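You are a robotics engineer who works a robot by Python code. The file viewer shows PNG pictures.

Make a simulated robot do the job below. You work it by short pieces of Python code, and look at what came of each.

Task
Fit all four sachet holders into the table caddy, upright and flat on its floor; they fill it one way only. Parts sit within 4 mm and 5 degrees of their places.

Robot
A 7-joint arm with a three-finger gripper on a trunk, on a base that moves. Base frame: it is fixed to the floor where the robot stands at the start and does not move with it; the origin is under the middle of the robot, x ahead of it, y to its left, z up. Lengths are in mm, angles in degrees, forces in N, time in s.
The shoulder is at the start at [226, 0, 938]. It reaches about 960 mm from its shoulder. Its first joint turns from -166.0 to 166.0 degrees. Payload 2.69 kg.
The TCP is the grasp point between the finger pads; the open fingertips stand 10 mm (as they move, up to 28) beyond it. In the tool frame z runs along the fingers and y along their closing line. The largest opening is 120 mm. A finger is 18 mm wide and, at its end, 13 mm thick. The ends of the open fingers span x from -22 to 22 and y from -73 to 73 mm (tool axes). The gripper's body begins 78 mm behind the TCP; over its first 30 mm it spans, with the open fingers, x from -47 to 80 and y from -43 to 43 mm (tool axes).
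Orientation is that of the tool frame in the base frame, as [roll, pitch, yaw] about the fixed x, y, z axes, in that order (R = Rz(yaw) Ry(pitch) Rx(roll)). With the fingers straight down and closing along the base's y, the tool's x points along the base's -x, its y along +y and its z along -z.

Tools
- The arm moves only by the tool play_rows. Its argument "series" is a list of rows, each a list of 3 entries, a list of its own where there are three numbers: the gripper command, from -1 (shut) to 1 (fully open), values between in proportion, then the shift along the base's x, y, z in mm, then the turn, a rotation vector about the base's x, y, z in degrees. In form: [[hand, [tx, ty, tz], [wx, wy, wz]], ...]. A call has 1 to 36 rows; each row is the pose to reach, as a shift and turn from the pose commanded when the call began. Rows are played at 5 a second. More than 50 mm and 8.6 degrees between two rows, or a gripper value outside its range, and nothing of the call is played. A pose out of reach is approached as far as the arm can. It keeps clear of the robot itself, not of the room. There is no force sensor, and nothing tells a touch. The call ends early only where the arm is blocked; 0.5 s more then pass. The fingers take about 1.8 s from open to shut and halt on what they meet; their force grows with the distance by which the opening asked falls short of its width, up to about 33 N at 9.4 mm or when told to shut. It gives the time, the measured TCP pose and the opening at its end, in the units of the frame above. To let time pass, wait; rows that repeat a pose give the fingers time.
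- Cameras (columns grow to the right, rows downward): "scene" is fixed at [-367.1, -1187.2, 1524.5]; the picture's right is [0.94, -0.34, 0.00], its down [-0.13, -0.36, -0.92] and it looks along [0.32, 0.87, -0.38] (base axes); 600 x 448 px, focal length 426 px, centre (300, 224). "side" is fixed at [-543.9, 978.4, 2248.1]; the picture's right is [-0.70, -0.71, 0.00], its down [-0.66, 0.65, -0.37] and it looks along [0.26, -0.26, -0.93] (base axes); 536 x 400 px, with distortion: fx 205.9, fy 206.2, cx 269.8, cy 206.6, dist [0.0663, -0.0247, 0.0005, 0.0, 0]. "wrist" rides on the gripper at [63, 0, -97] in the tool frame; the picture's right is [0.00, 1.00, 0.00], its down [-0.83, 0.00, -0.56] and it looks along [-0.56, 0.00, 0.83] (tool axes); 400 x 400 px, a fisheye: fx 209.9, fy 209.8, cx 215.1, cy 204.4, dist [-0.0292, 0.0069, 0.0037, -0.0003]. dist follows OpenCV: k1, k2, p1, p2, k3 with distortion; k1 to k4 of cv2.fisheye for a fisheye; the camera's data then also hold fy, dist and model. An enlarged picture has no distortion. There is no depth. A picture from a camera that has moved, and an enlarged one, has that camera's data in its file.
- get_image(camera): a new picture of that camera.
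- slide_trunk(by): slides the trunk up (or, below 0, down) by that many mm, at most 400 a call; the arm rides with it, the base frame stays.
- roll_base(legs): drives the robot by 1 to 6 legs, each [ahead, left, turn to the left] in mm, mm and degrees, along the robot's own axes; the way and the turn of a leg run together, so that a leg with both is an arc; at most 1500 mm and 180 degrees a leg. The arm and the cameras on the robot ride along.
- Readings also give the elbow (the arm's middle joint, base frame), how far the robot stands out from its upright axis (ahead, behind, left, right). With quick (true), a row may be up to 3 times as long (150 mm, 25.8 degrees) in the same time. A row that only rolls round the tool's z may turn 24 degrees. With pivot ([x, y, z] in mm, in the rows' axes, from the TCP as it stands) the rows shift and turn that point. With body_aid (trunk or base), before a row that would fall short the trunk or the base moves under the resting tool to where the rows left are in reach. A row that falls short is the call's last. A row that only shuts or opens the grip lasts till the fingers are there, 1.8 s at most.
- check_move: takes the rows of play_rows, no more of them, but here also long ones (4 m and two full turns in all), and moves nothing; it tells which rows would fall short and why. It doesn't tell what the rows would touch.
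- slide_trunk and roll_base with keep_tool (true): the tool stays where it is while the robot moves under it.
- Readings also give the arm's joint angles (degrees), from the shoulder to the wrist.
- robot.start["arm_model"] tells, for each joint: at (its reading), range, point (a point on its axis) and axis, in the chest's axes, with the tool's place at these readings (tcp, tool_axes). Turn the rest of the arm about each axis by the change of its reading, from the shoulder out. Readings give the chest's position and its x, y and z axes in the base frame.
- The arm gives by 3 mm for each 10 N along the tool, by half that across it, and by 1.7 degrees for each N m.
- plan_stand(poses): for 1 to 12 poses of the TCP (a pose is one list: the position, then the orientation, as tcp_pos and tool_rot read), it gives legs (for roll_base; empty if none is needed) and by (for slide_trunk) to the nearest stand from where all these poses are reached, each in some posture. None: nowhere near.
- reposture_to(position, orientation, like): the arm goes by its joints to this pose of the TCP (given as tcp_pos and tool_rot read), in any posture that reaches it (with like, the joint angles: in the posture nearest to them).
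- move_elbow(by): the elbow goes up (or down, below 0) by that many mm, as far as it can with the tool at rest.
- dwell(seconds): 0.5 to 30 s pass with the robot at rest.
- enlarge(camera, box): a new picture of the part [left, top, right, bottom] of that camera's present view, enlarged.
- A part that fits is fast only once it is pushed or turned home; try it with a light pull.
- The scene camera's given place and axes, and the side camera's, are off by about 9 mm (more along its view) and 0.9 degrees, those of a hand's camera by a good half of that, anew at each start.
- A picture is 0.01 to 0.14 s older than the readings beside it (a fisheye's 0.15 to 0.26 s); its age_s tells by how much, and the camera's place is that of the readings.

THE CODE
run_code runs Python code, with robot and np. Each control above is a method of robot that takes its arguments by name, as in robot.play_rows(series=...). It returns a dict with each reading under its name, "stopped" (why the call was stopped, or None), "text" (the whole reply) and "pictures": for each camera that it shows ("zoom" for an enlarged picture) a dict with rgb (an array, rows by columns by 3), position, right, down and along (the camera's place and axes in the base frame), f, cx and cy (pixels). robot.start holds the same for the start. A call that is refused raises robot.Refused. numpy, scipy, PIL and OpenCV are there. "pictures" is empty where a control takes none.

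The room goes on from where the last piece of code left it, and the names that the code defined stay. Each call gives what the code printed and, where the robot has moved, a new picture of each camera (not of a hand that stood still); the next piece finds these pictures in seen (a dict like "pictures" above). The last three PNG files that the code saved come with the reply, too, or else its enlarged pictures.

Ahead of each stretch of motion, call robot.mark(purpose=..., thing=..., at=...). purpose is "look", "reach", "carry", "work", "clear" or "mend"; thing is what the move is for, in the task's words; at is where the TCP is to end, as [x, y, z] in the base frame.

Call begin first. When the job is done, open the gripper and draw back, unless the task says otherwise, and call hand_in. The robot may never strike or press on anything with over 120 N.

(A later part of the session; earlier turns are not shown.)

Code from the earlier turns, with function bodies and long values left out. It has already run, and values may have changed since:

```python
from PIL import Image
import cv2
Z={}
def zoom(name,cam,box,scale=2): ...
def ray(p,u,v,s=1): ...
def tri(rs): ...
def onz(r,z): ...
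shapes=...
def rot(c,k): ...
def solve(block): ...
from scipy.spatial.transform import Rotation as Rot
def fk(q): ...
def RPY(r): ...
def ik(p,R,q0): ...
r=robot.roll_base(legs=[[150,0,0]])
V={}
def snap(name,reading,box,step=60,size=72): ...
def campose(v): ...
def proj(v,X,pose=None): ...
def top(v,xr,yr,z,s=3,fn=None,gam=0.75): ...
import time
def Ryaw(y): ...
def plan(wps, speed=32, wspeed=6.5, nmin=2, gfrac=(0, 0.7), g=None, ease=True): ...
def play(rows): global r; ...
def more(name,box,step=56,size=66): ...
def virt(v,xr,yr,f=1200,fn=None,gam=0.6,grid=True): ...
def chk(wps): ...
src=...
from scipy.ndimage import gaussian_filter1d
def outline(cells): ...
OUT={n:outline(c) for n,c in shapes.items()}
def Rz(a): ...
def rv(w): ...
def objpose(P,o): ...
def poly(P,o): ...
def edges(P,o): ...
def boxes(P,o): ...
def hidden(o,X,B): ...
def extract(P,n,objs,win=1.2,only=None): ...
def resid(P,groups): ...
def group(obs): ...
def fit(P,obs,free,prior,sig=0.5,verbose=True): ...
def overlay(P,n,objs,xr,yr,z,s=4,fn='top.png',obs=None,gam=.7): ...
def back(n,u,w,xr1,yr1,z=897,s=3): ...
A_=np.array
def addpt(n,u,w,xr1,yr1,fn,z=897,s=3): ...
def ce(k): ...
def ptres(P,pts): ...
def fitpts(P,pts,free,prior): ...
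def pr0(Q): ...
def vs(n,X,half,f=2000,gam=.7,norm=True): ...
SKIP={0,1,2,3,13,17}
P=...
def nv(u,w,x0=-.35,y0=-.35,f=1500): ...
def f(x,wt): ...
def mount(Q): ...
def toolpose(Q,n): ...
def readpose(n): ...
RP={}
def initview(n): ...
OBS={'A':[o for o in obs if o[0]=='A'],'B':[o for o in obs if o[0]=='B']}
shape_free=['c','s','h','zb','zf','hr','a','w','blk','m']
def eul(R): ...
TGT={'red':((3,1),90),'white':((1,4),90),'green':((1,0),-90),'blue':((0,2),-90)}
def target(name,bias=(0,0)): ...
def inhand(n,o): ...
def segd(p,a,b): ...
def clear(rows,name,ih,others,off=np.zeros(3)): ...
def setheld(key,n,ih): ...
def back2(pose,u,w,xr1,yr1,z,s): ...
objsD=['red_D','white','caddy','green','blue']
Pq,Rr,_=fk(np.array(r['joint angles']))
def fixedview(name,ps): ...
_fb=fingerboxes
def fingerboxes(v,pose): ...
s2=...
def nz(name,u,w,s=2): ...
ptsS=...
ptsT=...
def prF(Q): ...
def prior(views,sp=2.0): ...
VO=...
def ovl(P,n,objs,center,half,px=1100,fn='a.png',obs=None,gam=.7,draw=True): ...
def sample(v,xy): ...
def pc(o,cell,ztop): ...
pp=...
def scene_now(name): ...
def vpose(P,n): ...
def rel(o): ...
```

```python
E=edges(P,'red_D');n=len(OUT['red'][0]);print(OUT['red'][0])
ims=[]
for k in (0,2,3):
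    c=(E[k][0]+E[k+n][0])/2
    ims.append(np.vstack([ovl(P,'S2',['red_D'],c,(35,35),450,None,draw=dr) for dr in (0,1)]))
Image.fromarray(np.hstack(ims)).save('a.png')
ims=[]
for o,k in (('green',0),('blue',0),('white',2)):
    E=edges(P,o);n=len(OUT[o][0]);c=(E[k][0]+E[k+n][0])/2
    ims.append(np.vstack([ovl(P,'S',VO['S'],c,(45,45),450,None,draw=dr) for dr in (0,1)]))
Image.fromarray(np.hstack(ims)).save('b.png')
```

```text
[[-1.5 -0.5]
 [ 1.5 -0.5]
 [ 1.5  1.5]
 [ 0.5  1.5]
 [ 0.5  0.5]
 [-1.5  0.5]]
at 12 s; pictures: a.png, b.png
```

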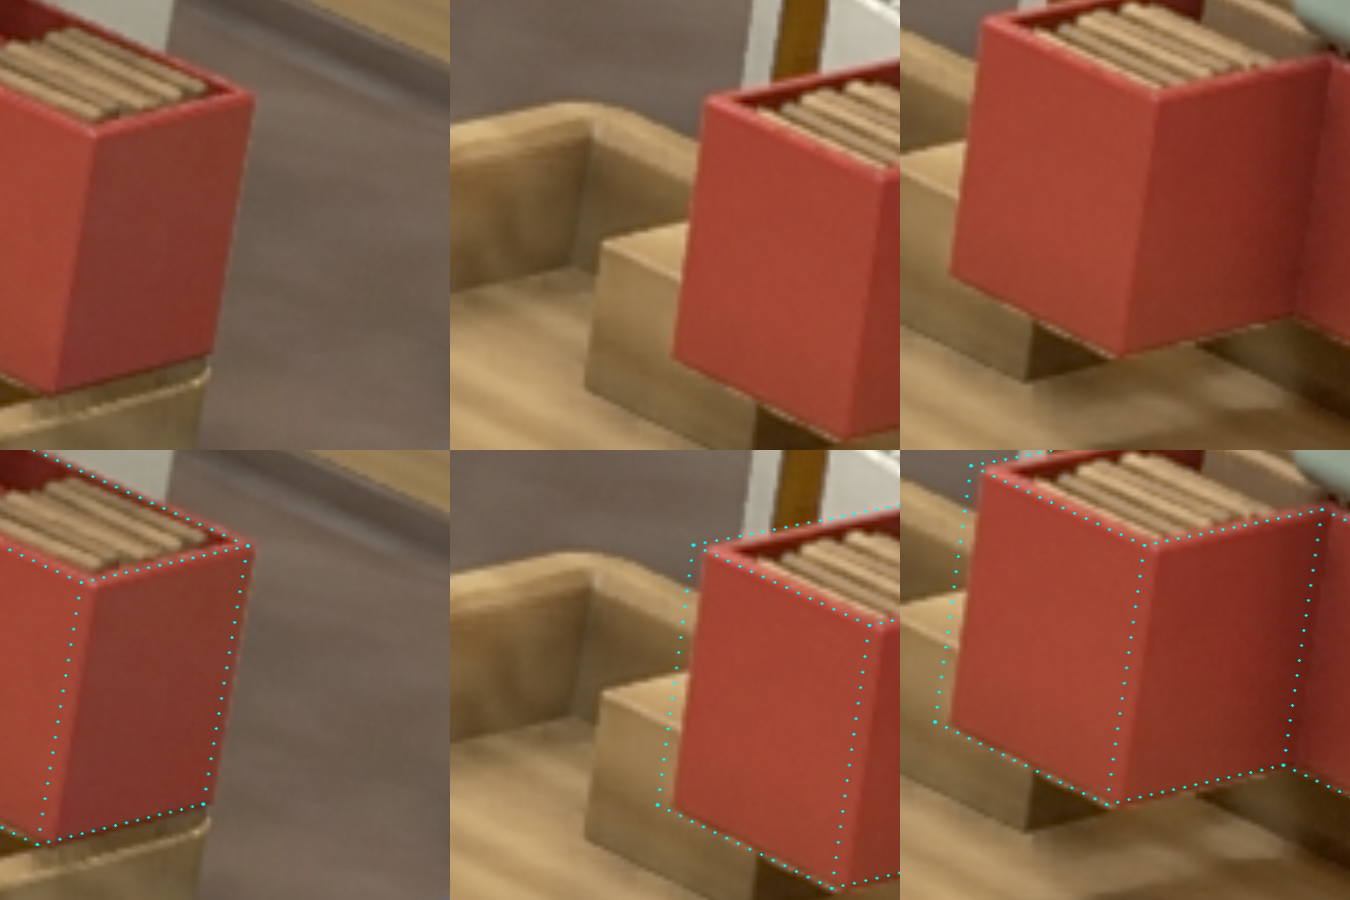

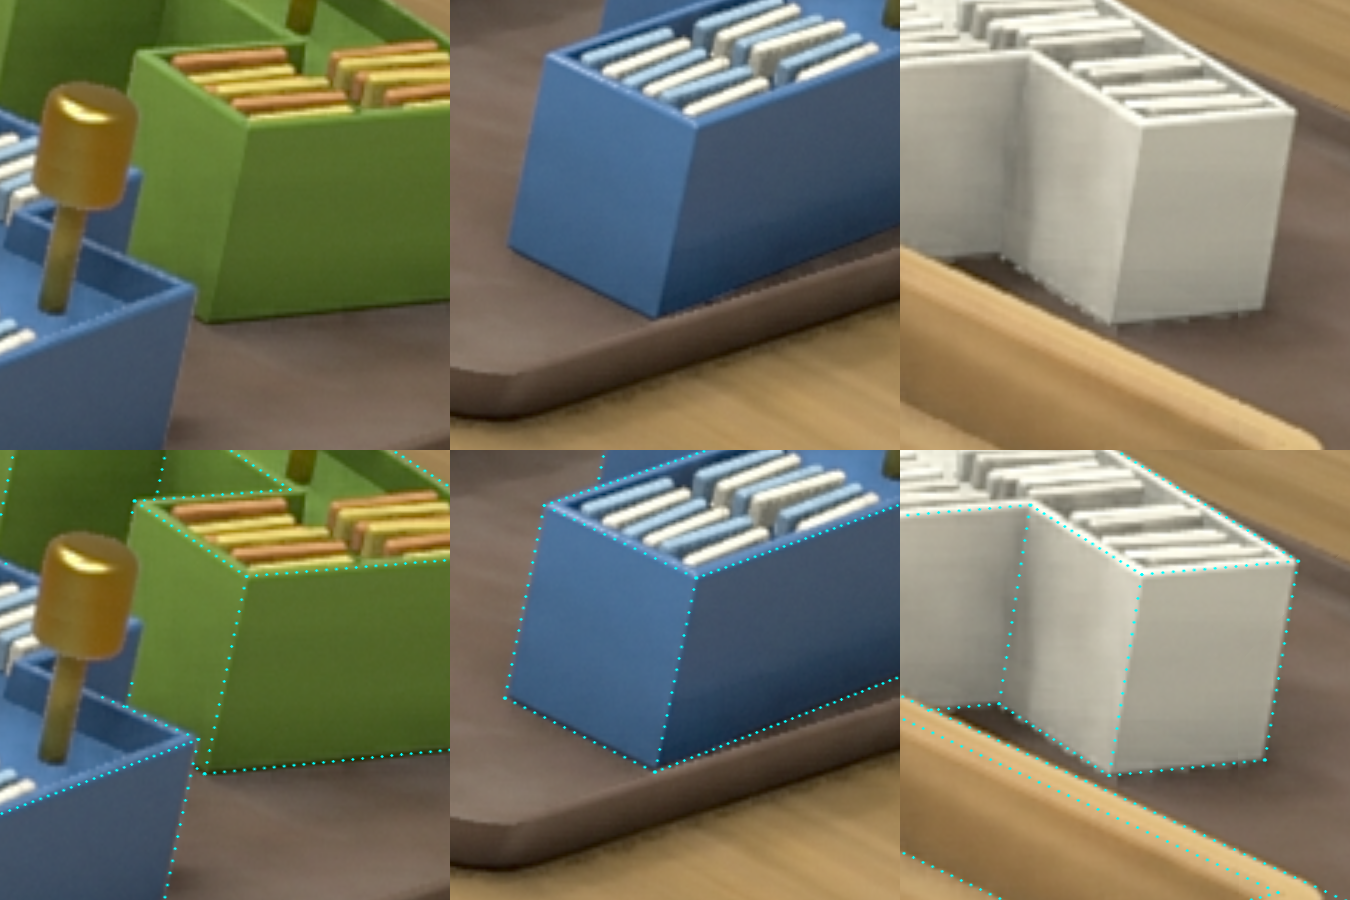

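```python
src2=r'''
P.update(dict(rho=A_([.7,1.,.5]),ch=A_([2.,2.]),bp=A_([9.5,10.8]),wt=A_([2.])))
UP=A_([0,0,1.]);Z3=np.zeros(3)
def edgesN(P,o):
    # a,b,n1,n2,rho index(-1 sharp), use flag
    E=[]
    if o=='caddy':
        ax,ay=P['a'];h=P['hr'][0];w=P['w'][0];bx,by,bh,bz=P['blk'];cw,chh=P['ch'];bw,bt=P['bp']
        N=[A_([0,-1.,0]),A_([1.,0,0]),A_([0,1.,0]),A_([-1.,0,0])]
        def rect(x0,x1,y0,y1,z,n1=Z3,ri=-1,use=(1,1,1,1)): 
            c=[(x0,y0,z),(x1,y0,z),(x1,y1,z),(x0,y1,z)];return [(c[k],c[(k+1)%4],n1,N[k],ri,use[k]) for k in range(4)]
        E+=rect(-ax,ax,-ay,ay,h-chh)+rect(-ax,ax,-ay,ay,0)+rect(-ax-w,ax+w,-ay-w,ay+w,h,UP,1)
        E+=rect(bx-bh,ax,by-bh,by+bh,bz,UP,2,(1,0,1,1))+rect(bx-bh,ax,by-bh,by+bh,0,use=(1,0,1,1))
        E+=[((bx-bh,by+s*bh,0),(bx-bh,by+s*bh,bz),N[3],N[1+s],2,1) for s in(-1,1)]
        E+=rect(-ax-cw,ax+cw,-ay-cw,ay+cw,h)
        E+=rect(-ax-bw,ax+bw,-ay-bw,ay+bw,0,UP,2,(0,0,0,0))+rect(-ax-bw,ax+bw,-ay-bw,ay+bw,-bt,-UP,2)
    else:
        p=poly(P,o);n=len(p);h=P['h'][0];a,b=OUT[o.split('_')[0]];q=p+b*P['wt'][0]
        N=[]
        for k in range(n):
            d=a[(k+1)%n]-a[k];d=d/np.linalg.norm(d);N.append(A_([d[1],-d[0],0]))
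        E+=[((*p[k],h),(*p[(k+1)%n],h),UP,N[k],0,1) for k in range(n)]+[((*p[k],0),(*p[(k+1)%n],0),-UP,N[k],0,1) for k in range(n)]
        E+=[((*p[k],0),(*p[k],h),N[k-1],N[k],0 if np.cross(N[k-1],N[k])[2]>0 else -1,1) for k in range(n)]
        E+=[((*q[k],h),(*q[(k+1)%n],h),UP,-N[k],-1,0) for k in range(n)]
    return E
def edges(P,o):
    t,R=objpose(P,o);return np.array([(e[0],e[1]) for e in edgesN(P,o)],float)@R.T+t
def boxes(P,o):
    t,R=objpose(P,o);B=[];c=P['c'][0]
    if o=='caddy':
        ax,ay=P['a'];h=P['hr'][0];w=P['w'][0];bx,by,bh,bz=P['blk'];cw,chh=P['ch'];bw,bt=P['bp']
        for e,hh in((0,h-chh),(cw,h)):
            B+=[([-ax-w,-ay-w+4,-1],[-ax-e,ay+w-4,hh]),([ax+e,-ay-w+4,-1],[ax+w,ay+w-4,hh]),([-ax-w+4,-ay-w,-1],[ax+w-4,-ay-e,hh]),([-ax-w+4,ay+e,-1],[ax+w-4,ay+w,hh])]
        B+=[([bx-bh,by-bh,-1],[ax+1,by+bh,bz]),([-ax-bw,-ay-bw,-bt],[ax+bw,ay+bw,0])]
        B=[(np.array(a)+.05,np.array(b)-.05) for a,b in B]+[([bx-6,by-6,bz],[bx+6,by+6,110]),([bx-5,by-22,98],[bx+5,by+22,148])]
    else:
        cs=shapes[o.split('_')[0]];s=P['s'][0]+.05;h=P['h'][0]-.05;e=c/2-s
        for (i,j) in cs:
            B.append(([i*c-e,j*c-e,.05],[i*c+e+(2*s if (i+1,j) in cs else 0),j*c+e,h]))
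            B.append(([i*c-15,j*c-15,h],[i*c+15,j*c+15,h+(2.5 if (i,j)!=(0,0) else 0.01)]))
            if (i,j+1) in cs: B.append(([i*c-e,j*c,.05],[i*c+e,j*c+c,h]))
        B+=[([-10,-10,h+12],[10,10,h+38]),([-4,-4,h],[4,4,h+20])]
    return [(t,R,np.array(a,float),np.array(b,float)) for a,b in B]
def hidden(o,X,B):
    H=np.zeros(len(X),bool)
    for t,R,a,b in B:
        oo=(o-t)@R;d=(X-o)@R;d=np.where(abs(d)<1e-9,1e-9,d)
        t1=(a-oo)/d;t2=(b-oo)/d;lo=np.minimum(t1,t2).max(1);hi=np.maximum(t1,t2).min(1)
        H|=(lo<hi)&(lo<0.99999)&(hi>0)
    return H
from scipy.spatial import cKDTree
def extract(P,n,objs,win=1.2,only=None,sep=1.5):
    v=V[n];pose=vpose(P,n);B=fingerboxes(v,pose);fx=v.get('fixed');cam=pose[0]
    for o in objs: B+=boxes(P,o)
    EE={o:edges(P,o) for o in objs};allX=[];allid=[]
    for io,o in enumerate(objs):
        for k,(a,b) in enumerate(EE[o]):
            m=int(np.linalg.norm(b-a)/0.7)+2;allX.append(a+np.linspace(0,1,m)[:,None]*(b-a));allid.append(np.full(m,io*100+k))
    allX=np.vstack(allX);allid=np.concatenate(allid);vis=~hidden(cam,allX,B);allX=allX[vis]-cam;allid=allid[vis]
    tree=cKDTree(allX/np.linalg.norm(allX,axis=1)[:,None])
    obs=[]
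    for io,o in enumerate(objs):
        if only and o not in only: continue
        t,Ro=objpose(P,o);EN=edgesN(P,o)
        for k,(a,b) in enumerate(EE[o]):
            if not EN[k][5] or (o=='caddy' and k in SKIP): continue
            L=np.linalg.norm(b-a);m=9 if (o=='caddy' and 8<=k<12) else 3.5
            ts=np.arange(m,L-m+.01,3.5)/L;X=a+ts[:,None]*(b-a);u=(b-a)/L
            X=X[~(hidden(cam,X,B)|hidden(cam,X+2*u,B)|hidden(cam,X-2*u,B))]
            if len(X): X=X[((X-cam)@pose[1])[:,2]>0.35*np.linalg.norm(X-cam,axis=1)]
            if len(X)==0: continue
            d=X-cam;D=np.linalg.norm(d,axis=1)
            keep=[not np.any(allid[tree.query_ball_point(d[i]/D[i],max(sep*win,1.5 if fx else .6)/D[i])]!=io*100+k) for i in range(len(X))]
            X=X[keep]
            if len(X)==0: continue
            d=X-cam;D=np.linalg.norm(d,axis=1);nn=np.cross(d,u);sn=np.linalg.norm(nn,axis=1)/D;nn/=np.linalg.norm(nn,axis=1)[:,None]
            n1=Ro@EN[k][2];n2=Ro@EN[k][3];ri=EN[k][4];kap=0.
            if ri>=0:
                p1=nn[0]@n1;p2=nn[0]@n2
                kap=(np.sign(p1+p2)-(p1+p2)) if (d[0]@n1)*(d[0]@n2)<0 else (0.707-1)*(p1+p2)
            st=0.08;off=np.arange(-win-1.5,win+1.501,st)
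            G=X[:,None,None,:]+(off[None,:,None,None]+kap*P['rho'][ri])*nn[:,None,None,:]+np.linspace(-1.7,1.7,9)[None,None,:,None]*u
            im,ok=sample(v,proj(v,G,pose));pr=im.mean(2);good=(ok>0).all((1,2))&(sn>0.3)
            pr=pr/(np.sqrt(pr.mean((1,2),keepdims=True)+4)*2)
            gr=np.linalg.norm(gaussian_filter1d(pr,4 if fx else 1.5,axis=1,order=1),axis=2)/st*(2 if fx else 1)
            for i in np.where(good)[0]:
                g=gr[i];c=[j for j in np.where((g[1:-1]>g[:-2])&(g[1:-1]>=g[2:]))[0]+1 if abs(off[j])<=win]
                if not c: continue
                j=max(c,key=lambda j:g[j]*np.exp(-0.5*(off[j]/win)**2))
                if g[j]<0.9: continue
                dj=0.5*(g[j-1]-g[j+1])/(g[j-1]-2*g[j]+g[j+1])
                Y=X[i]+(off[j]+dj*st+kap*P['rho'][ri])*nn[i];c3=(Y-cam)@pose[1]
                obs.append((n,o,k,c3/np.linalg.norm(c3),D[i],(kap,ri)))
    return obs
def group(obs):
    G={}
    for n,o,k,d,D,(kap,ri) in obs: G.setdefault((n,o),[]).append((k,d,D,kap,ri))
    return {k:tuple(np.array([a[j] for a in l]) for j in range(5)) for k,l in G.items()}
def resid(P,groups):
    out=[];Ec={};Pc={}
    for (n,o),(ks,ds,Ds,kap,ri) in groups.items():
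        if o not in Ec: Ec[o]=edges(P,o)
        if n not in Pc: Pc[n]=vpose(P,n)
        c,R=Pc[n];E=Ec[o][ks];nn=np.cross(E[:,0]-c,E[:,1]-c);nn/=np.linalg.norm(nn,axis=1)[:,None]
        out.append(np.sum((ds@R.T)*nn,1)*Ds-kap*P['rho'][ri])
    return out
def fit(P,obs,free,prior,sig=0.5,verbose=True,s0=0.25):
    G=group(obs);sz=[len(P[k]) for k in free];ix=np.r_[0,np.cumsum(sz)]
    def un(x):
        Q=dict(P)
        for k,a,b in zip(free,ix,ix[1:]): Q[k]=x[a:b]
        return Q
    x0=np.concatenate([P[k] for k in free]).astype(float)
    sc=np.concatenate([np.clip(g[2]/200,.8,1.8) for g in G.values()])
    def f(x):
        Q=un(x+x0);e=np.concatenate(resid(Q,G))/sc
        e=np.sign(e)*s0*np.sqrt(np.log1p((e/s0)**2))
        return np.r_[e/sig,prior(Q),2e-2*x]
    x=np.zeros(len(x0))
    for it in range(6):
        e0=np.concatenate(resid(un(x+x0),G))/sc;w=1/np.sqrt(1+(e0/s0)**2)
        g=lambda x:(lambda Q:np.r_[np.concatenate(resid(Q,G))/sc*w/sig,prior(Q),2e-2*x])(un(x+x0))
        if it%2==0:
            g0=g(x);J=np.array([(g(x+1e-4*e)-g0)/1e-4 for e in np.eye(len(x))]).T;w0=w
        Jw=J.copy();Jw[:len(w)]*=(w/w0)[:,None]
        x=x-np.linalg.lstsq(Jw,g(x),rcond=None)[0]
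    P.update(un(x+x0));global COV;sd=np.sqrt(np.diag(np.linalg.inv(Jw.T@Jw)));COV={k:sd[a:b].round(2) for k,a,b in zip(free,ix,ix[1:])}
    if verbose: print({k[0]+':'+k[1]:(len(e),round(float(np.median(abs(e))),2)) for k,e in zip(G,resid(P,G))})
'''
exec(src2);SKIP=set(range(0,4))|set(range(22,26))
_prior=prior
def prior(views,sp=2.0):
    f=_prior(views,sp);return lambda Q:np.r_[f(Q),(Q['rho']-[.7,1,.5])/.5,(Q['ch']-2)/.5,(Q['bp']-[9.5,10.8])/1,(Q['bp'][1]-(Q['zf']-Q['zb']))/.2]
shape_free=['c','s','h','zb','zf','hr','a','w','blk','m','rho','bp']
P['red_D'][:2]+=[0.3,-0.8]
t0=time.time()
for win in (1.6,1.1,0.7):
    for n in VO: OBS[n]=extract(P,n,VO[n],win*(1.5 if n[0] in 'ST' else 1),only=['red_D'] if n=='S2' else None,sep=1.1)
    fit(P,sum(OBS.values(),[]),shape_free+['red','red_C','red_D','white','green','blue','caddy']+['v'+n for n in 'ABCDST'],prior('ABCD'),verbose=win<1)
print(time.time()-t0,{k:P[k].round(2).tolist() for k in P})
for n in 'ABCD': print(n,toolpose(P,n)[0].round(1),eul(toolpose(P,n)[1]),RP[n][0].round(1),eul(RP[n][1]))
for n in 'CD': a,b=inhand(n,'red_'+n);print(a.round(2),eul(b))
rel('red_D')
ovl(P,'S2',['red_D','caddy'],[750,70,900],(110,65),1300,'a.png',OBS['S2'])
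ovl(P,'D',objsD,[740,50,900],(110,100),1200,'b.png',OBS['D']);
```

```text
{'A:red': (185, 0.07), 'A:white': (162, 0.14), 'A:caddy': (263, 0.07), 'A:blue': (155, 0.23), 'B:red': (92, 0.04), 'B:white': (89, 0.12), 'B:caddy': (357, 0.07), 'B:green': (158, 0.33), 'B:blue': (42, 0.21), 'C:red_C': (51, 0.11), 'C:white': (75, 0.1), 'C:caddy': (215, 0.14), 'C:green': (88, 0.18), 'D:red_D': (24, 0.17), 'D:white': (106, 0.1), 'D:caddy': (108, 0.11), 'D:green': (213, 0.1), 'D:blue': (119, 0.06), 'S:red': (32, 0.37), 'S:white': (56, 0.26), 'S:caddy': (418, 0.15), 'S:green': (69, 0.34), 'S:blue': (110, 0.19), 'T:red': (154, 0.13), 'T:white': (118, 0.09), 'T:caddy': (275, 0.15), 'T:green': (168, 0.17), 'T:blue': (169, 0.27), 'S2:red_D': (92, 0.23)}
54.84366750717163 {'c': [40.03], 's': [0.71], 'h': [43.06], 'zb': [856.71], 'zf': [867.22], 'hr': [25.9], 'w': [9.35], 'a': [80.63, 100.66], 'blk': [59.85, 39.87, 19.34, 25.74], 'red': [749.96, 286.21, 11.0], 'white': [904.42, 238.25, -5.07], 'green': [962.96, -13.5, -7.27], 'blue': [802.48, -109.95, 12.35], 'caddy': [706.85, 97.97, 8.36], 'vA': [-6.19, -1.56, 4.63, -0.14, 0.51, -0.23], 'vB': [-5.44, -2.0, 4.62, -0.23, 0.46, -0.46], 'vC': [-5.21, -2.27, 5.42, -0.33, 0.78, -0.1], 'm': [68.66, -3.22, -101.5, 0.15, 0.59, 0.25], 'red_C': [749.69, 287.81, 11.74], 'vD': [5.33, -7.87, 4.16, -0.55, -0.17, -0.28], 'red_D': [778.89, 57.99, 97.77, 896.39, 0.1, -0.77], 'vS': [3.43, -4.48, 0.07, -0.47, -0.9, 0.47], 'vT': [10.08, 2.65, -10.36, 0.11, 0.17, -0.56], 'rho': [-0.1, 1.04, 1.4], 'ch': [2.0, 2.0], 'bp': [9.32, 10.01], 'wt': [2.0]}
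A [ 637.8  342.6 1079.2] [1.7998e+02 1.0000e-02 1.7988e+02] [ 638.7  342.2 1079.4] [ 1.7999e+02 -8.0000e-02  1.7988e+02]
B [755.3 286.2 984.9] [ 1.7999e+02  1.0000e-02 -1.6963e+02] [756.6 285.2 984.9] [ 1.7995e+02 -9.0000e-02 -1.6946e+02]
C [752.3 287.9 938.7] [ 179.94   -0.35 -169.34] [752.6 286.6 938.1] [ 1.7985e+02 -1.1000e-01 -1.6950e+02]
D [778.   64.3 978.1] [ 1.7996e+02 -1.0000e-01 -8.2510e+01] [776.3  66.9 978.1] [-1.7995e+02 -1.6000e-01 -8.2490e+01]
[ 2.1   0.31 82.  ] [179.93   0.35 178.92]
[ 6.23 -0.1  81.75] [1.7918e+02 9.0000e-02 1.7972e+02]
red_D off its place (caddy axes) [  5.43 -10.    29.18] tilt,tilt,yaw [-0.01 -0.78 -0.58]
at 12 s; pictures: a.png, b.png
```

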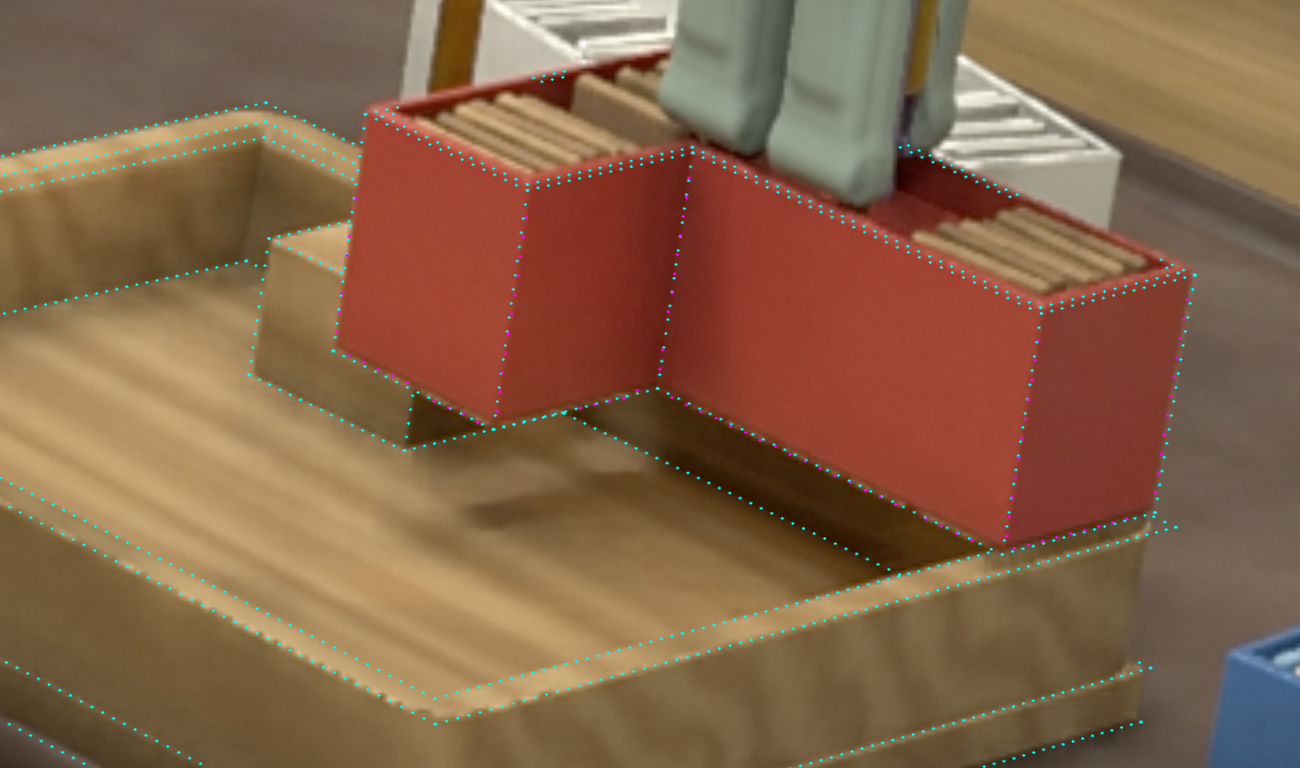

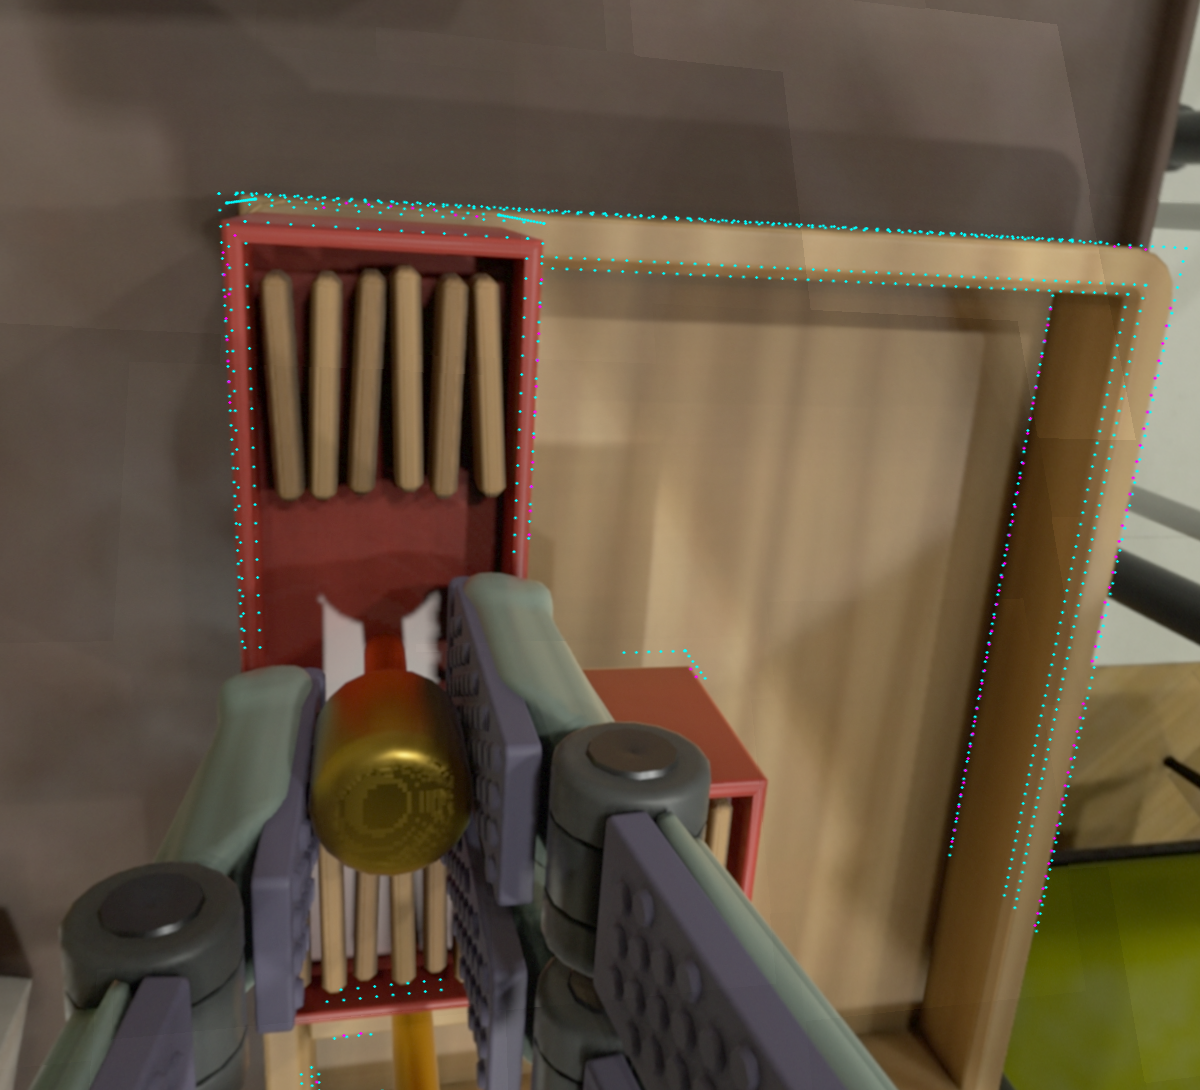

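```python
import os,glob
fs=sorted(f for f in os.listdir('.') if 'zoom' not in f);print(fs)
zoom('hand','scene',[420,125,520,235],2);
```

```text
['.link', '.mark', '.new', '.shown', 'a.png', 'b.png', 'now.json', 'pics', 'printed.txt', 'sa.png', 'sb.png', 'sb2.png', 'sc.png', 'ta.png', 'ta2.png', 'tb.png', 'top.png', 'w0a.png', 'w0b.png', 'w0c.png']
hand {'position': array([ -367.1, -1187.2,  1524.5]), 'right': array([ 0.9401, -0.3409,  0.    ]), 'down': array([-0.1305, -0.36  , -0.9238]), 'along': array([ 0.315 ,  0.8684, -0.3829]), 'f': 1733.9, 'cx': -392.4, 'cy': 403.2, 'age_s': 0.042} (448, 600, 3)
at 12 s; pictures: hand.png
```

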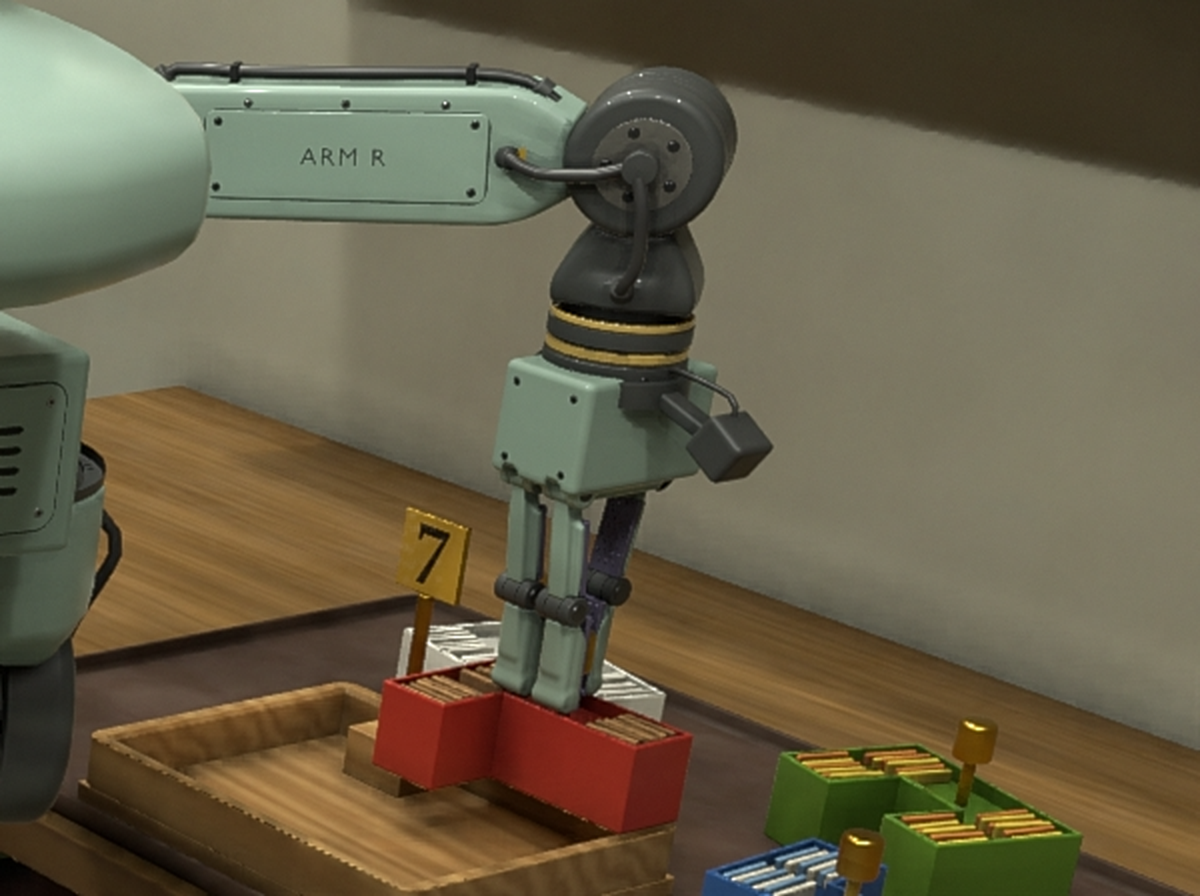

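```python
p=Z['hand'];pose=vpose(P,'S')
def spx(X): 
    c=(A_(X,float)-pose[0])@pose[1];return (2*(c[:2]/c[2]*p['f']+[p['cx'],p['cy']])-.5)
im=np.array(Image.open('hand.png').convert('RGB'))
kn=P['red_D'][:2]
for z in range(900,1260,10):
    for xy,col in((kn,(0,255,255)),(RP['D'][0][:2],(255,0,255))):
        cv2.circle(im,tuple(int(round(a)) for a in spx([*xy,z])),1,col,-1)
cam=vpose(P,'D')[0];print(cam,spx(cam));cv2.circle(im,tuple(int(round(a)) for a in spx(cam)),3,(255,255,0),-1)
Image.fromarray(im[40:860,400:850]).resize((675,1230),Image.LANCZOS).save('a.png')
for z in (1120,1130,1140): print(z,spx([*kn,z]),spx([*RP['D'][0][:2],z]))
# free intrinsics test
P['k']=A_([0.,0,0])
_res=resid
def resid(P,groups):
    G={}
    for (n,o),g in groups.items():
        if n[0] in 'ST' or not P['k'].any(): G[(n,o)]=g;continue
        d=g[1];xy=d[:,:2]/d[:,2:];th=np.arccos(d[:,2:]);xy=xy*(1+P['k'][0]/100+P['k'][1]/100*th**2)*[1,1+P['k'][2]/100];d=np.c_[xy,np.ones(len(xy))];d/=np.linalg.norm(d,axis=1)[:,None];G[(n,o)]=(g[0],d)+g[2:]
    return _res(P,G)
Q={k:v.copy() for k,v in P.items()};Q['k']+=1e-6
fit(Q,sum(OBS.values(),[]),shape_free+['k','red','red_C','red_D','white','green','blue','caddy']+['v'+n for n in 'ABCDST'],prior('ABCD'))
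print({k:Q[k].round(2).tolist() for k in Q},COV['k'])
```

```text
[ 790.22956694   -3.16720587 1079.75601657] [730.15361079 455.71875351]
1120 [632.08075704 336.52271076] [614.32045588 332.09859209]
1130 [635.88747445 315.33057994] [618.06809087 310.98705181]
1140 [639.7126181  294.03586961] [621.83378784 289.77376305]
{'A:red': (185, 0.06), 'A:white': (162, 0.11), 'A:caddy': (263, 0.07), 'A:blue': (155, 0.22), 'B:red': (92, 0.04), 'B:white': (89, 0.12), 'B:caddy': (357, 0.08), 'B:green': (158, 0.31), 'B:blue': (42, 0.17), 'C:red_C': (51, 0.14), 'C:white': (75, 0.11), 'C:caddy': (215, 0.13), 'C:green': (88, 0.18), 'D:red_D': (24, 0.05), 'D:white': (106, 0.12), 'D:caddy': (108, 0.11), 'D:green': (213, 0.08), 'D:blue': (119, 0.07), 'S:red': (32, 0.37), 'S:white': (56, 0.25), 'S:caddy': (418, 0.14), 'S:green': (69, 0.36), 'S:blue': (110, 0.19), 'T:red': (154, 0.13), 'T:white': (118, 0.09), 'T:caddy': (275, 0.16), 'T:green': (168, 0.16), 'T:blue': (169, 0.28), 'S2:red_D': (92, 0.21)}
{'c': [40.03], 's': [0.72], 'h': [43.06], 'zb': [856.74], 'zf': [867.2], 'hr': [25.94], 'w': [9.32], 'a': [80.69, 100.72], 'blk': [59.82, 39.86, 19.32, 25.76], 'red': [749.68, 286.0, 10.99], 'white': [904.18, 238.08, -5.04], 'green': [962.8, -13.68, -7.26], 'blue': [802.35, -110.22, 12.35], 'caddy': [706.63, 97.78, 8.36], 'vA': [-5.64, -1.32, 4.61, -0.21, 0.62, -0.26], 'vB': [-5.22, -1.88, 4.54, -0.31, 0.54, -0.47], 'vC': [-5.13, -2.28, 5.32, -0.4, 0.84, -0.12], 'm': [68.46, -3.16, -101.5, 0.19, 0.68, 0.27], 'red_C': [749.44, 287.58, 11.73], 'vD': [5.11, -7.58, 4.33, -0.65, -0.18, -0.27], 'red_D': [778.4, 57.53, 97.88, 896.36, -0.11, -0.42], 'vS': [3.43, -5.26, 0.3, -0.47, -0.9, 0.48], 'vT': [9.42, 2.25, -10.49, 0.11, 0.16, -0.55], 'rho': [-0.13, 1.09, 1.37], 'ch': [2.0, 2.0], 'bp': [9.24, 9.98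], 'wt': [2.0], 'k': [0.12, -0.2, 0.18]} [0.14 0.18 0.08]
at 12 s; pictures: a.png
```

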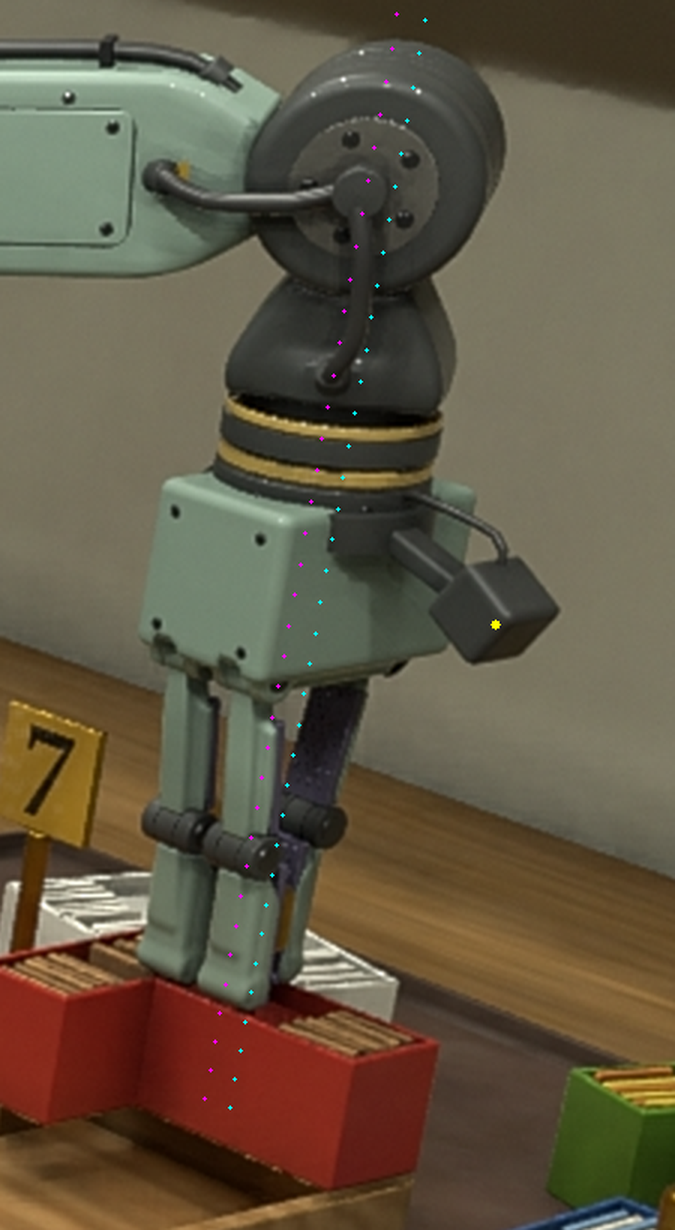

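```python
r=robot.dwell(seconds=0.5);print(r['tcp_pos'],r['tool_rot'],r['finger_gap'])
v=snap('E',r,[20,0,395,290],step=58,size=68)
a=virt(V['D'],(-0.6,0.7),(-0.7,0.4),900);b=virt(V['E'],(-0.6,0.7),(-0.7,0.4),900)
Image.fromarray(np.clip(128+3*(a.astype(int)-b),0,255).astype(np.uint8)).save('a.png')
print(V['D']['pos'],V['E']['pos'])
```

```text
[776.2, 66.8, 977.9] [-179.9, -0.2, -82.5] 17.2
[ 784.9    4.7 1075.6] [ 785.2    4.7 1075.8]
at 13 s; pictures: scene, wrist, side, a.png
```

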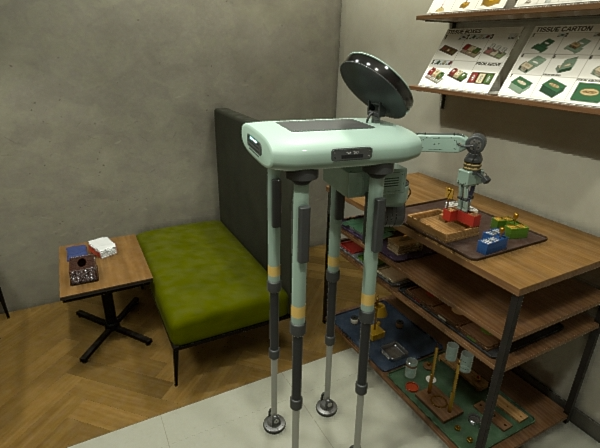

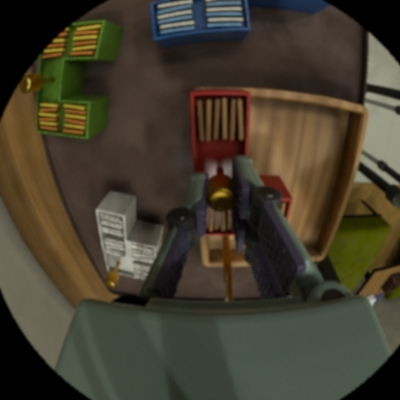

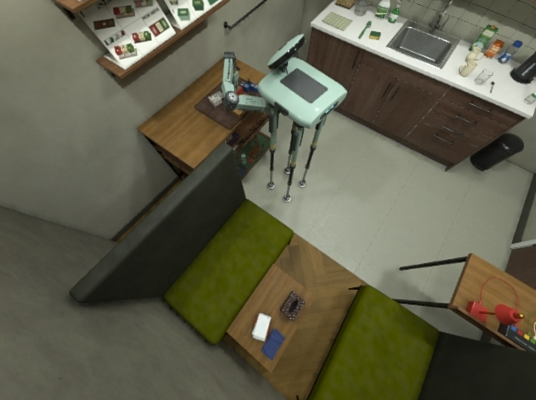

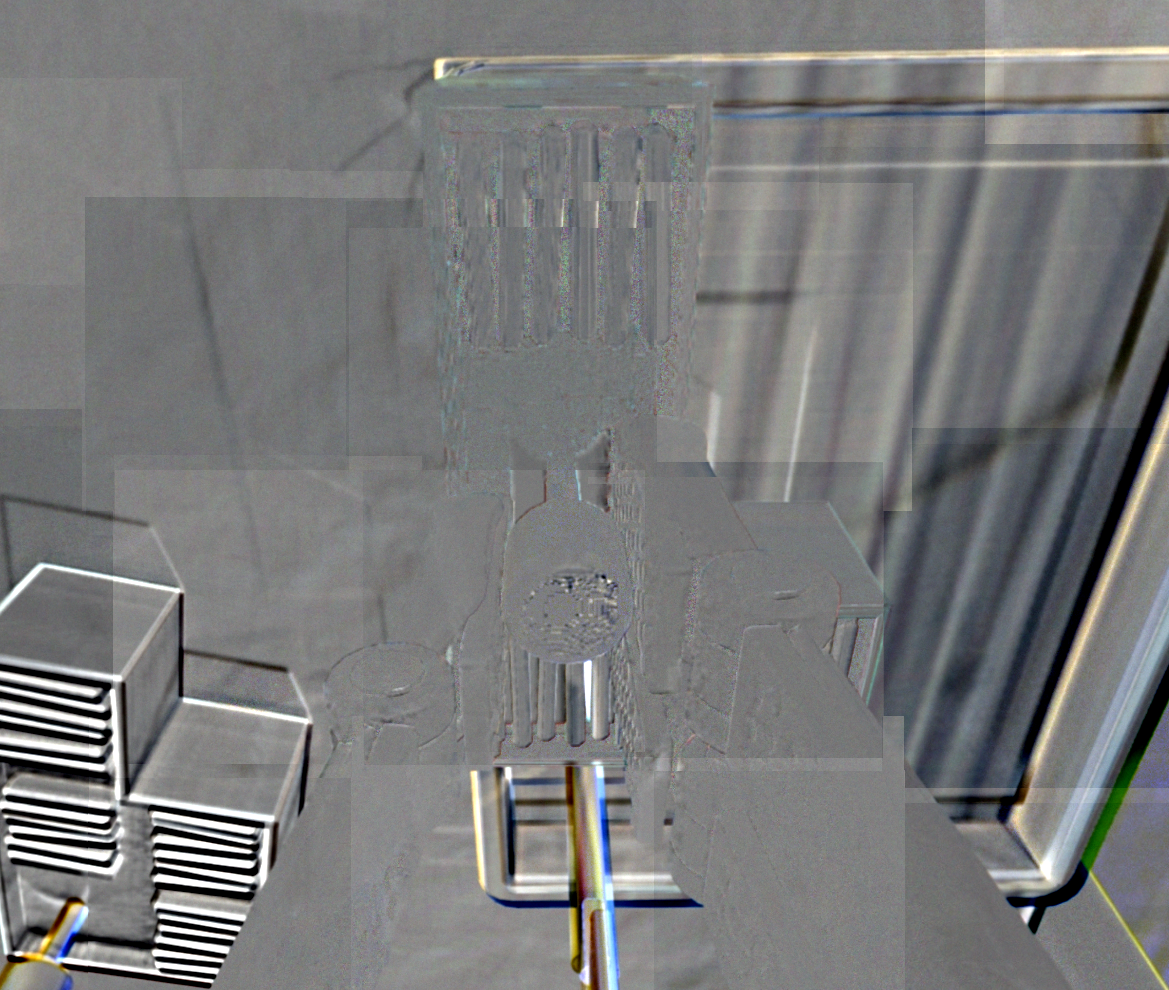

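```python
resid=_res
# move the model into the frame of the better mount guess
dm=A_([71.,-3.3,-109.5])-P['m'][:3]
MP=A_([71.,-3.3,-109.5,.15,.6,.25]);STALE='ABD'
def prior(views,sp=1.0):
    for n in views: RP[n]=readpose(n)
    def pr(Q):
        out=[(Q['m']-MP)/A_([1.5,1,1,.6,.6,.6]),prF(Q)*.5] 
        for n in views:
            p,R=toolpose(Q,n);k=1.6 if n in STALE else 1
            out+=[(p-RP[n][0])/sp/k,np.degrees(Rot.from_matrix(R@RP[n][1].T).as_rotvec())/0.12/k]
        return np.r_[np.concatenate(out),(Q['rho']-[.5,1,.7])/.3,(Q['ch']-2)/.5,(Q['bp']-[9.3,10.])/1,(Q['bp'][1]-(Q['zf']-Q['zb']))/.2]
    return pr
ihD=(A_([6.8,0.3,82.]),None)
P['vE']=P['vD']+A_([1.2,-1,-1,0,0,0]);VO['E']=objsD
for win in (2.5,1.5,1):
    ob=extract(P,'E',objsD,win,only=objsD[1:],sep=1.1);fit(P,ob,['vE'],lambda Q:np.zeros(0))
print(vpose(P,'E')[0]-vpose(P,'D')[0])
ppE=[('E',nv(u,w,-.6,-.7,900),pc('red_D',c,t)) for u,w,c,t in [(420,86,(-1.5,-.5),1),(713,85,(-1.5,.5),1),(677,75,(-1.5,.5),0),(890,604,(.5,1.5),1),(827,503,(.5,1.5),0)]]
fitpts(P,ppE,['red_D'],lambda Q:np.r_[(Q['red_D'][3]-896)/1,Q['red_D'][4:]/.5]);print(P['red_D'])
VO['D']=objsD;OBS['D']=[o for o in OBS['D'] if o[1]!='red_D'];scene_now('S2')
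for win in (1.0,0.7):
    for n in ('E','S2'): OBS[n]=extract(P,n,VO[n],win*(1.5 if n[0] in 'ST' else 1),only=['red_D'] if n=='S2' else None,sep=1.1)
    fit(P,sum(OBS.values(),[]),shape_free+['red','red_C','red_D','white','green','blue','caddy']+['v'+n for n in 'ABCDEST'],prior('ABCDE'),verbose=win<1)
print({k:P[k].round(2).tolist() for k in P})
for n in 'ABCDE': print(n,toolpose(P,n)[0].round(1),eul(toolpose(P,n)[1]),RP[n][0].round(1),eul(RP[n][1]))
a,b=inhand('E','red_D');print(a.round(2),eul(b))
rel('red_D')
ovl(P,'S2',['red_D','caddy'],[750,70,905],(110,65),1300,'a.png',OBS['S2'])
ovl(P,'E',objsD,[740,50,908],(110,100),1200,'b.png',OBS['E']);
```

```text
{'E:white': (49, 0.25), 'E:caddy': (103, 0.17), 'E:green': (84, 0.12), 'E:blue': (55, 0.07)}
{'E:white': (94, 0.08), 'E:caddy': (103, 0.07), 'E:green': (176, 0.11), 'E:blue': (129, 0.06)}
{'E:white': (105, 0.1), 'E:caddy': (115, 0.1), 'E:green': (207, 0.09), 'E:blue': (131, 0.06)}
[ 1.28426447 -0.1467738  -2.21311404]
[0.1 0.1 0.3 0.2 0.2]
[ 7.80103735e+02  5.98091373e+01  9.75843374e+01  8.95913671e+02
 -8.35184983e-03  1.45943686e-01]
{'A:red': (185, 0.07), 'A:white': (162, 0.15), 'A:caddy': (263, 0.08), 'A:blue': (155, 0.25), 'B:red': (92, 0.04), 'B:white': (89, 0.16), 'B:caddy': (357, 0.06), 'B:green': (158, 0.34), 'B:blue': (42, 0.2), 'C:red_C': (51, 0.11), 'C:white': (75, 0.11), 'C:caddy': (215, 0.15), 'C:green': (88, 0.19), 'D:white': (106, 0.08), 'D:caddy': (108, 0.09), 'D:green': (213, 0.1), 'D:blue': (119, 0.07), 'S:red': (32, 0.38), 'S:white': (56, 0.22), 'S:caddy': (418, 0.15), 'S:green': (69, 0.35), 'S:blue': (110, 0.19), 'T:red': (154, 0.14), 'T:white': (118, 0.09), 'T:caddy': (275, 0.16), 'T:green': (168, 0.17), 'T:blue': (169, 0.29), 'S2:red_D': (95, 0.31), 'E:red_D': (58, 0.04), 'E:white': (101, 0.07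), 'E:caddy': (115, 0.08), 'E:green': (217, 0.09), 'E:blue': (131, 0.06)}
{'c': [39.95], 's': [0.71], 'h': [43.08], 'zb': [865.68], 'zf': [876.16], 'hr': [25.88], 'w': [9.25], 'a': [80.53, 100.55], 'blk': [59.72, 39.82, 19.24, 25.7], 'red': [747.44, 285.2, 10.98], 'white': [901.6, 237.29, -5.06], 'green': [959.98, -14.01, -7.31], 'blue': [799.85, -110.23, 12.34], 'caddy': [704.41, 97.36, 8.33], 'vA': [-8.35, -2.53, 12.81, -0.16, 0.49, -0.25], 'vB': [-7.86, -2.9, 13.1, -0.25, 0.45, -0.47], 'vC': [-7.63, -3.22, 14.03, -0.34, 0.76, -0.12], 'm': [71.56, -2.89, -109.49, 0.19, 0.61, 0.24], 'red_C': [747.19, 286.8, 11.73], 'vD': [2.72, -8.42, 12.73, -0.54, -0.17, -0.28], 'red_D': [777.78, 59.02, 97.79, 904.62, -0.46, -0.34], 'vS': [2.87, -2.65, 7.81, -0.47, -0.91, 0.46], 'vT': [10.6, 1.16, -4.89, 0.09, 0.16, -0.59], 'rho': [0.01, 1.01, 1.08], 'ch': [2.0, 2.0], 'bp': [9.12, 9.91], 'wt': [2.0], 'k': [0.0, 0.0, 0.0], 'vE': [3.81, -8.53, 10.33, -0.55, -0.32, -0.27]}
A [ 638.6  341.2 1079.5] [1.7996e+02 5.0000e-02 1.7984e+02] [ 638.7  342.2 1079.4] [ 1.7999e+02 -8.0000e-02  1.7988e+02]
B [755.9 285.5 985.5] [ 1.7998e+02  4.0000e-02 -1.6966e+02] [756.6 285.2 984.9] [ 1.7995e+02 -9.0000e-02 -1.6946e+02]
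C [752.8 287.2 939.3] [ 179.9    -0.31 -169.37] [752.6 286.6 938.1] [ 1.7985e+02 -1.1000e-01 -1.6950e+02]
D [775.3  66.7 978.8] [ 1.7992e+02 -6.0000e-02 -8.2530e+01] [776.3  66.9 978.1] [-1.7995e+02 -1.6000e-01 -8.2490e+01]
E [777.   66.6 976.5] [-1.7994e+02 -9.0000e-02 -8.2520e+01] [776.6  66.9 978.3] [-1.7995e+02 -1.6000e-01 -8.2490e+01]
[ 7.5   0.24 71.92] [179.79  -0.42 179.7 ]
red_D off its place (caddy axes) [ 7.11 -8.61 28.46] tilt,tilt,yaw [-0.51 -0.27 -0.54]
at 13 s; pictures: a.png, b.png
```

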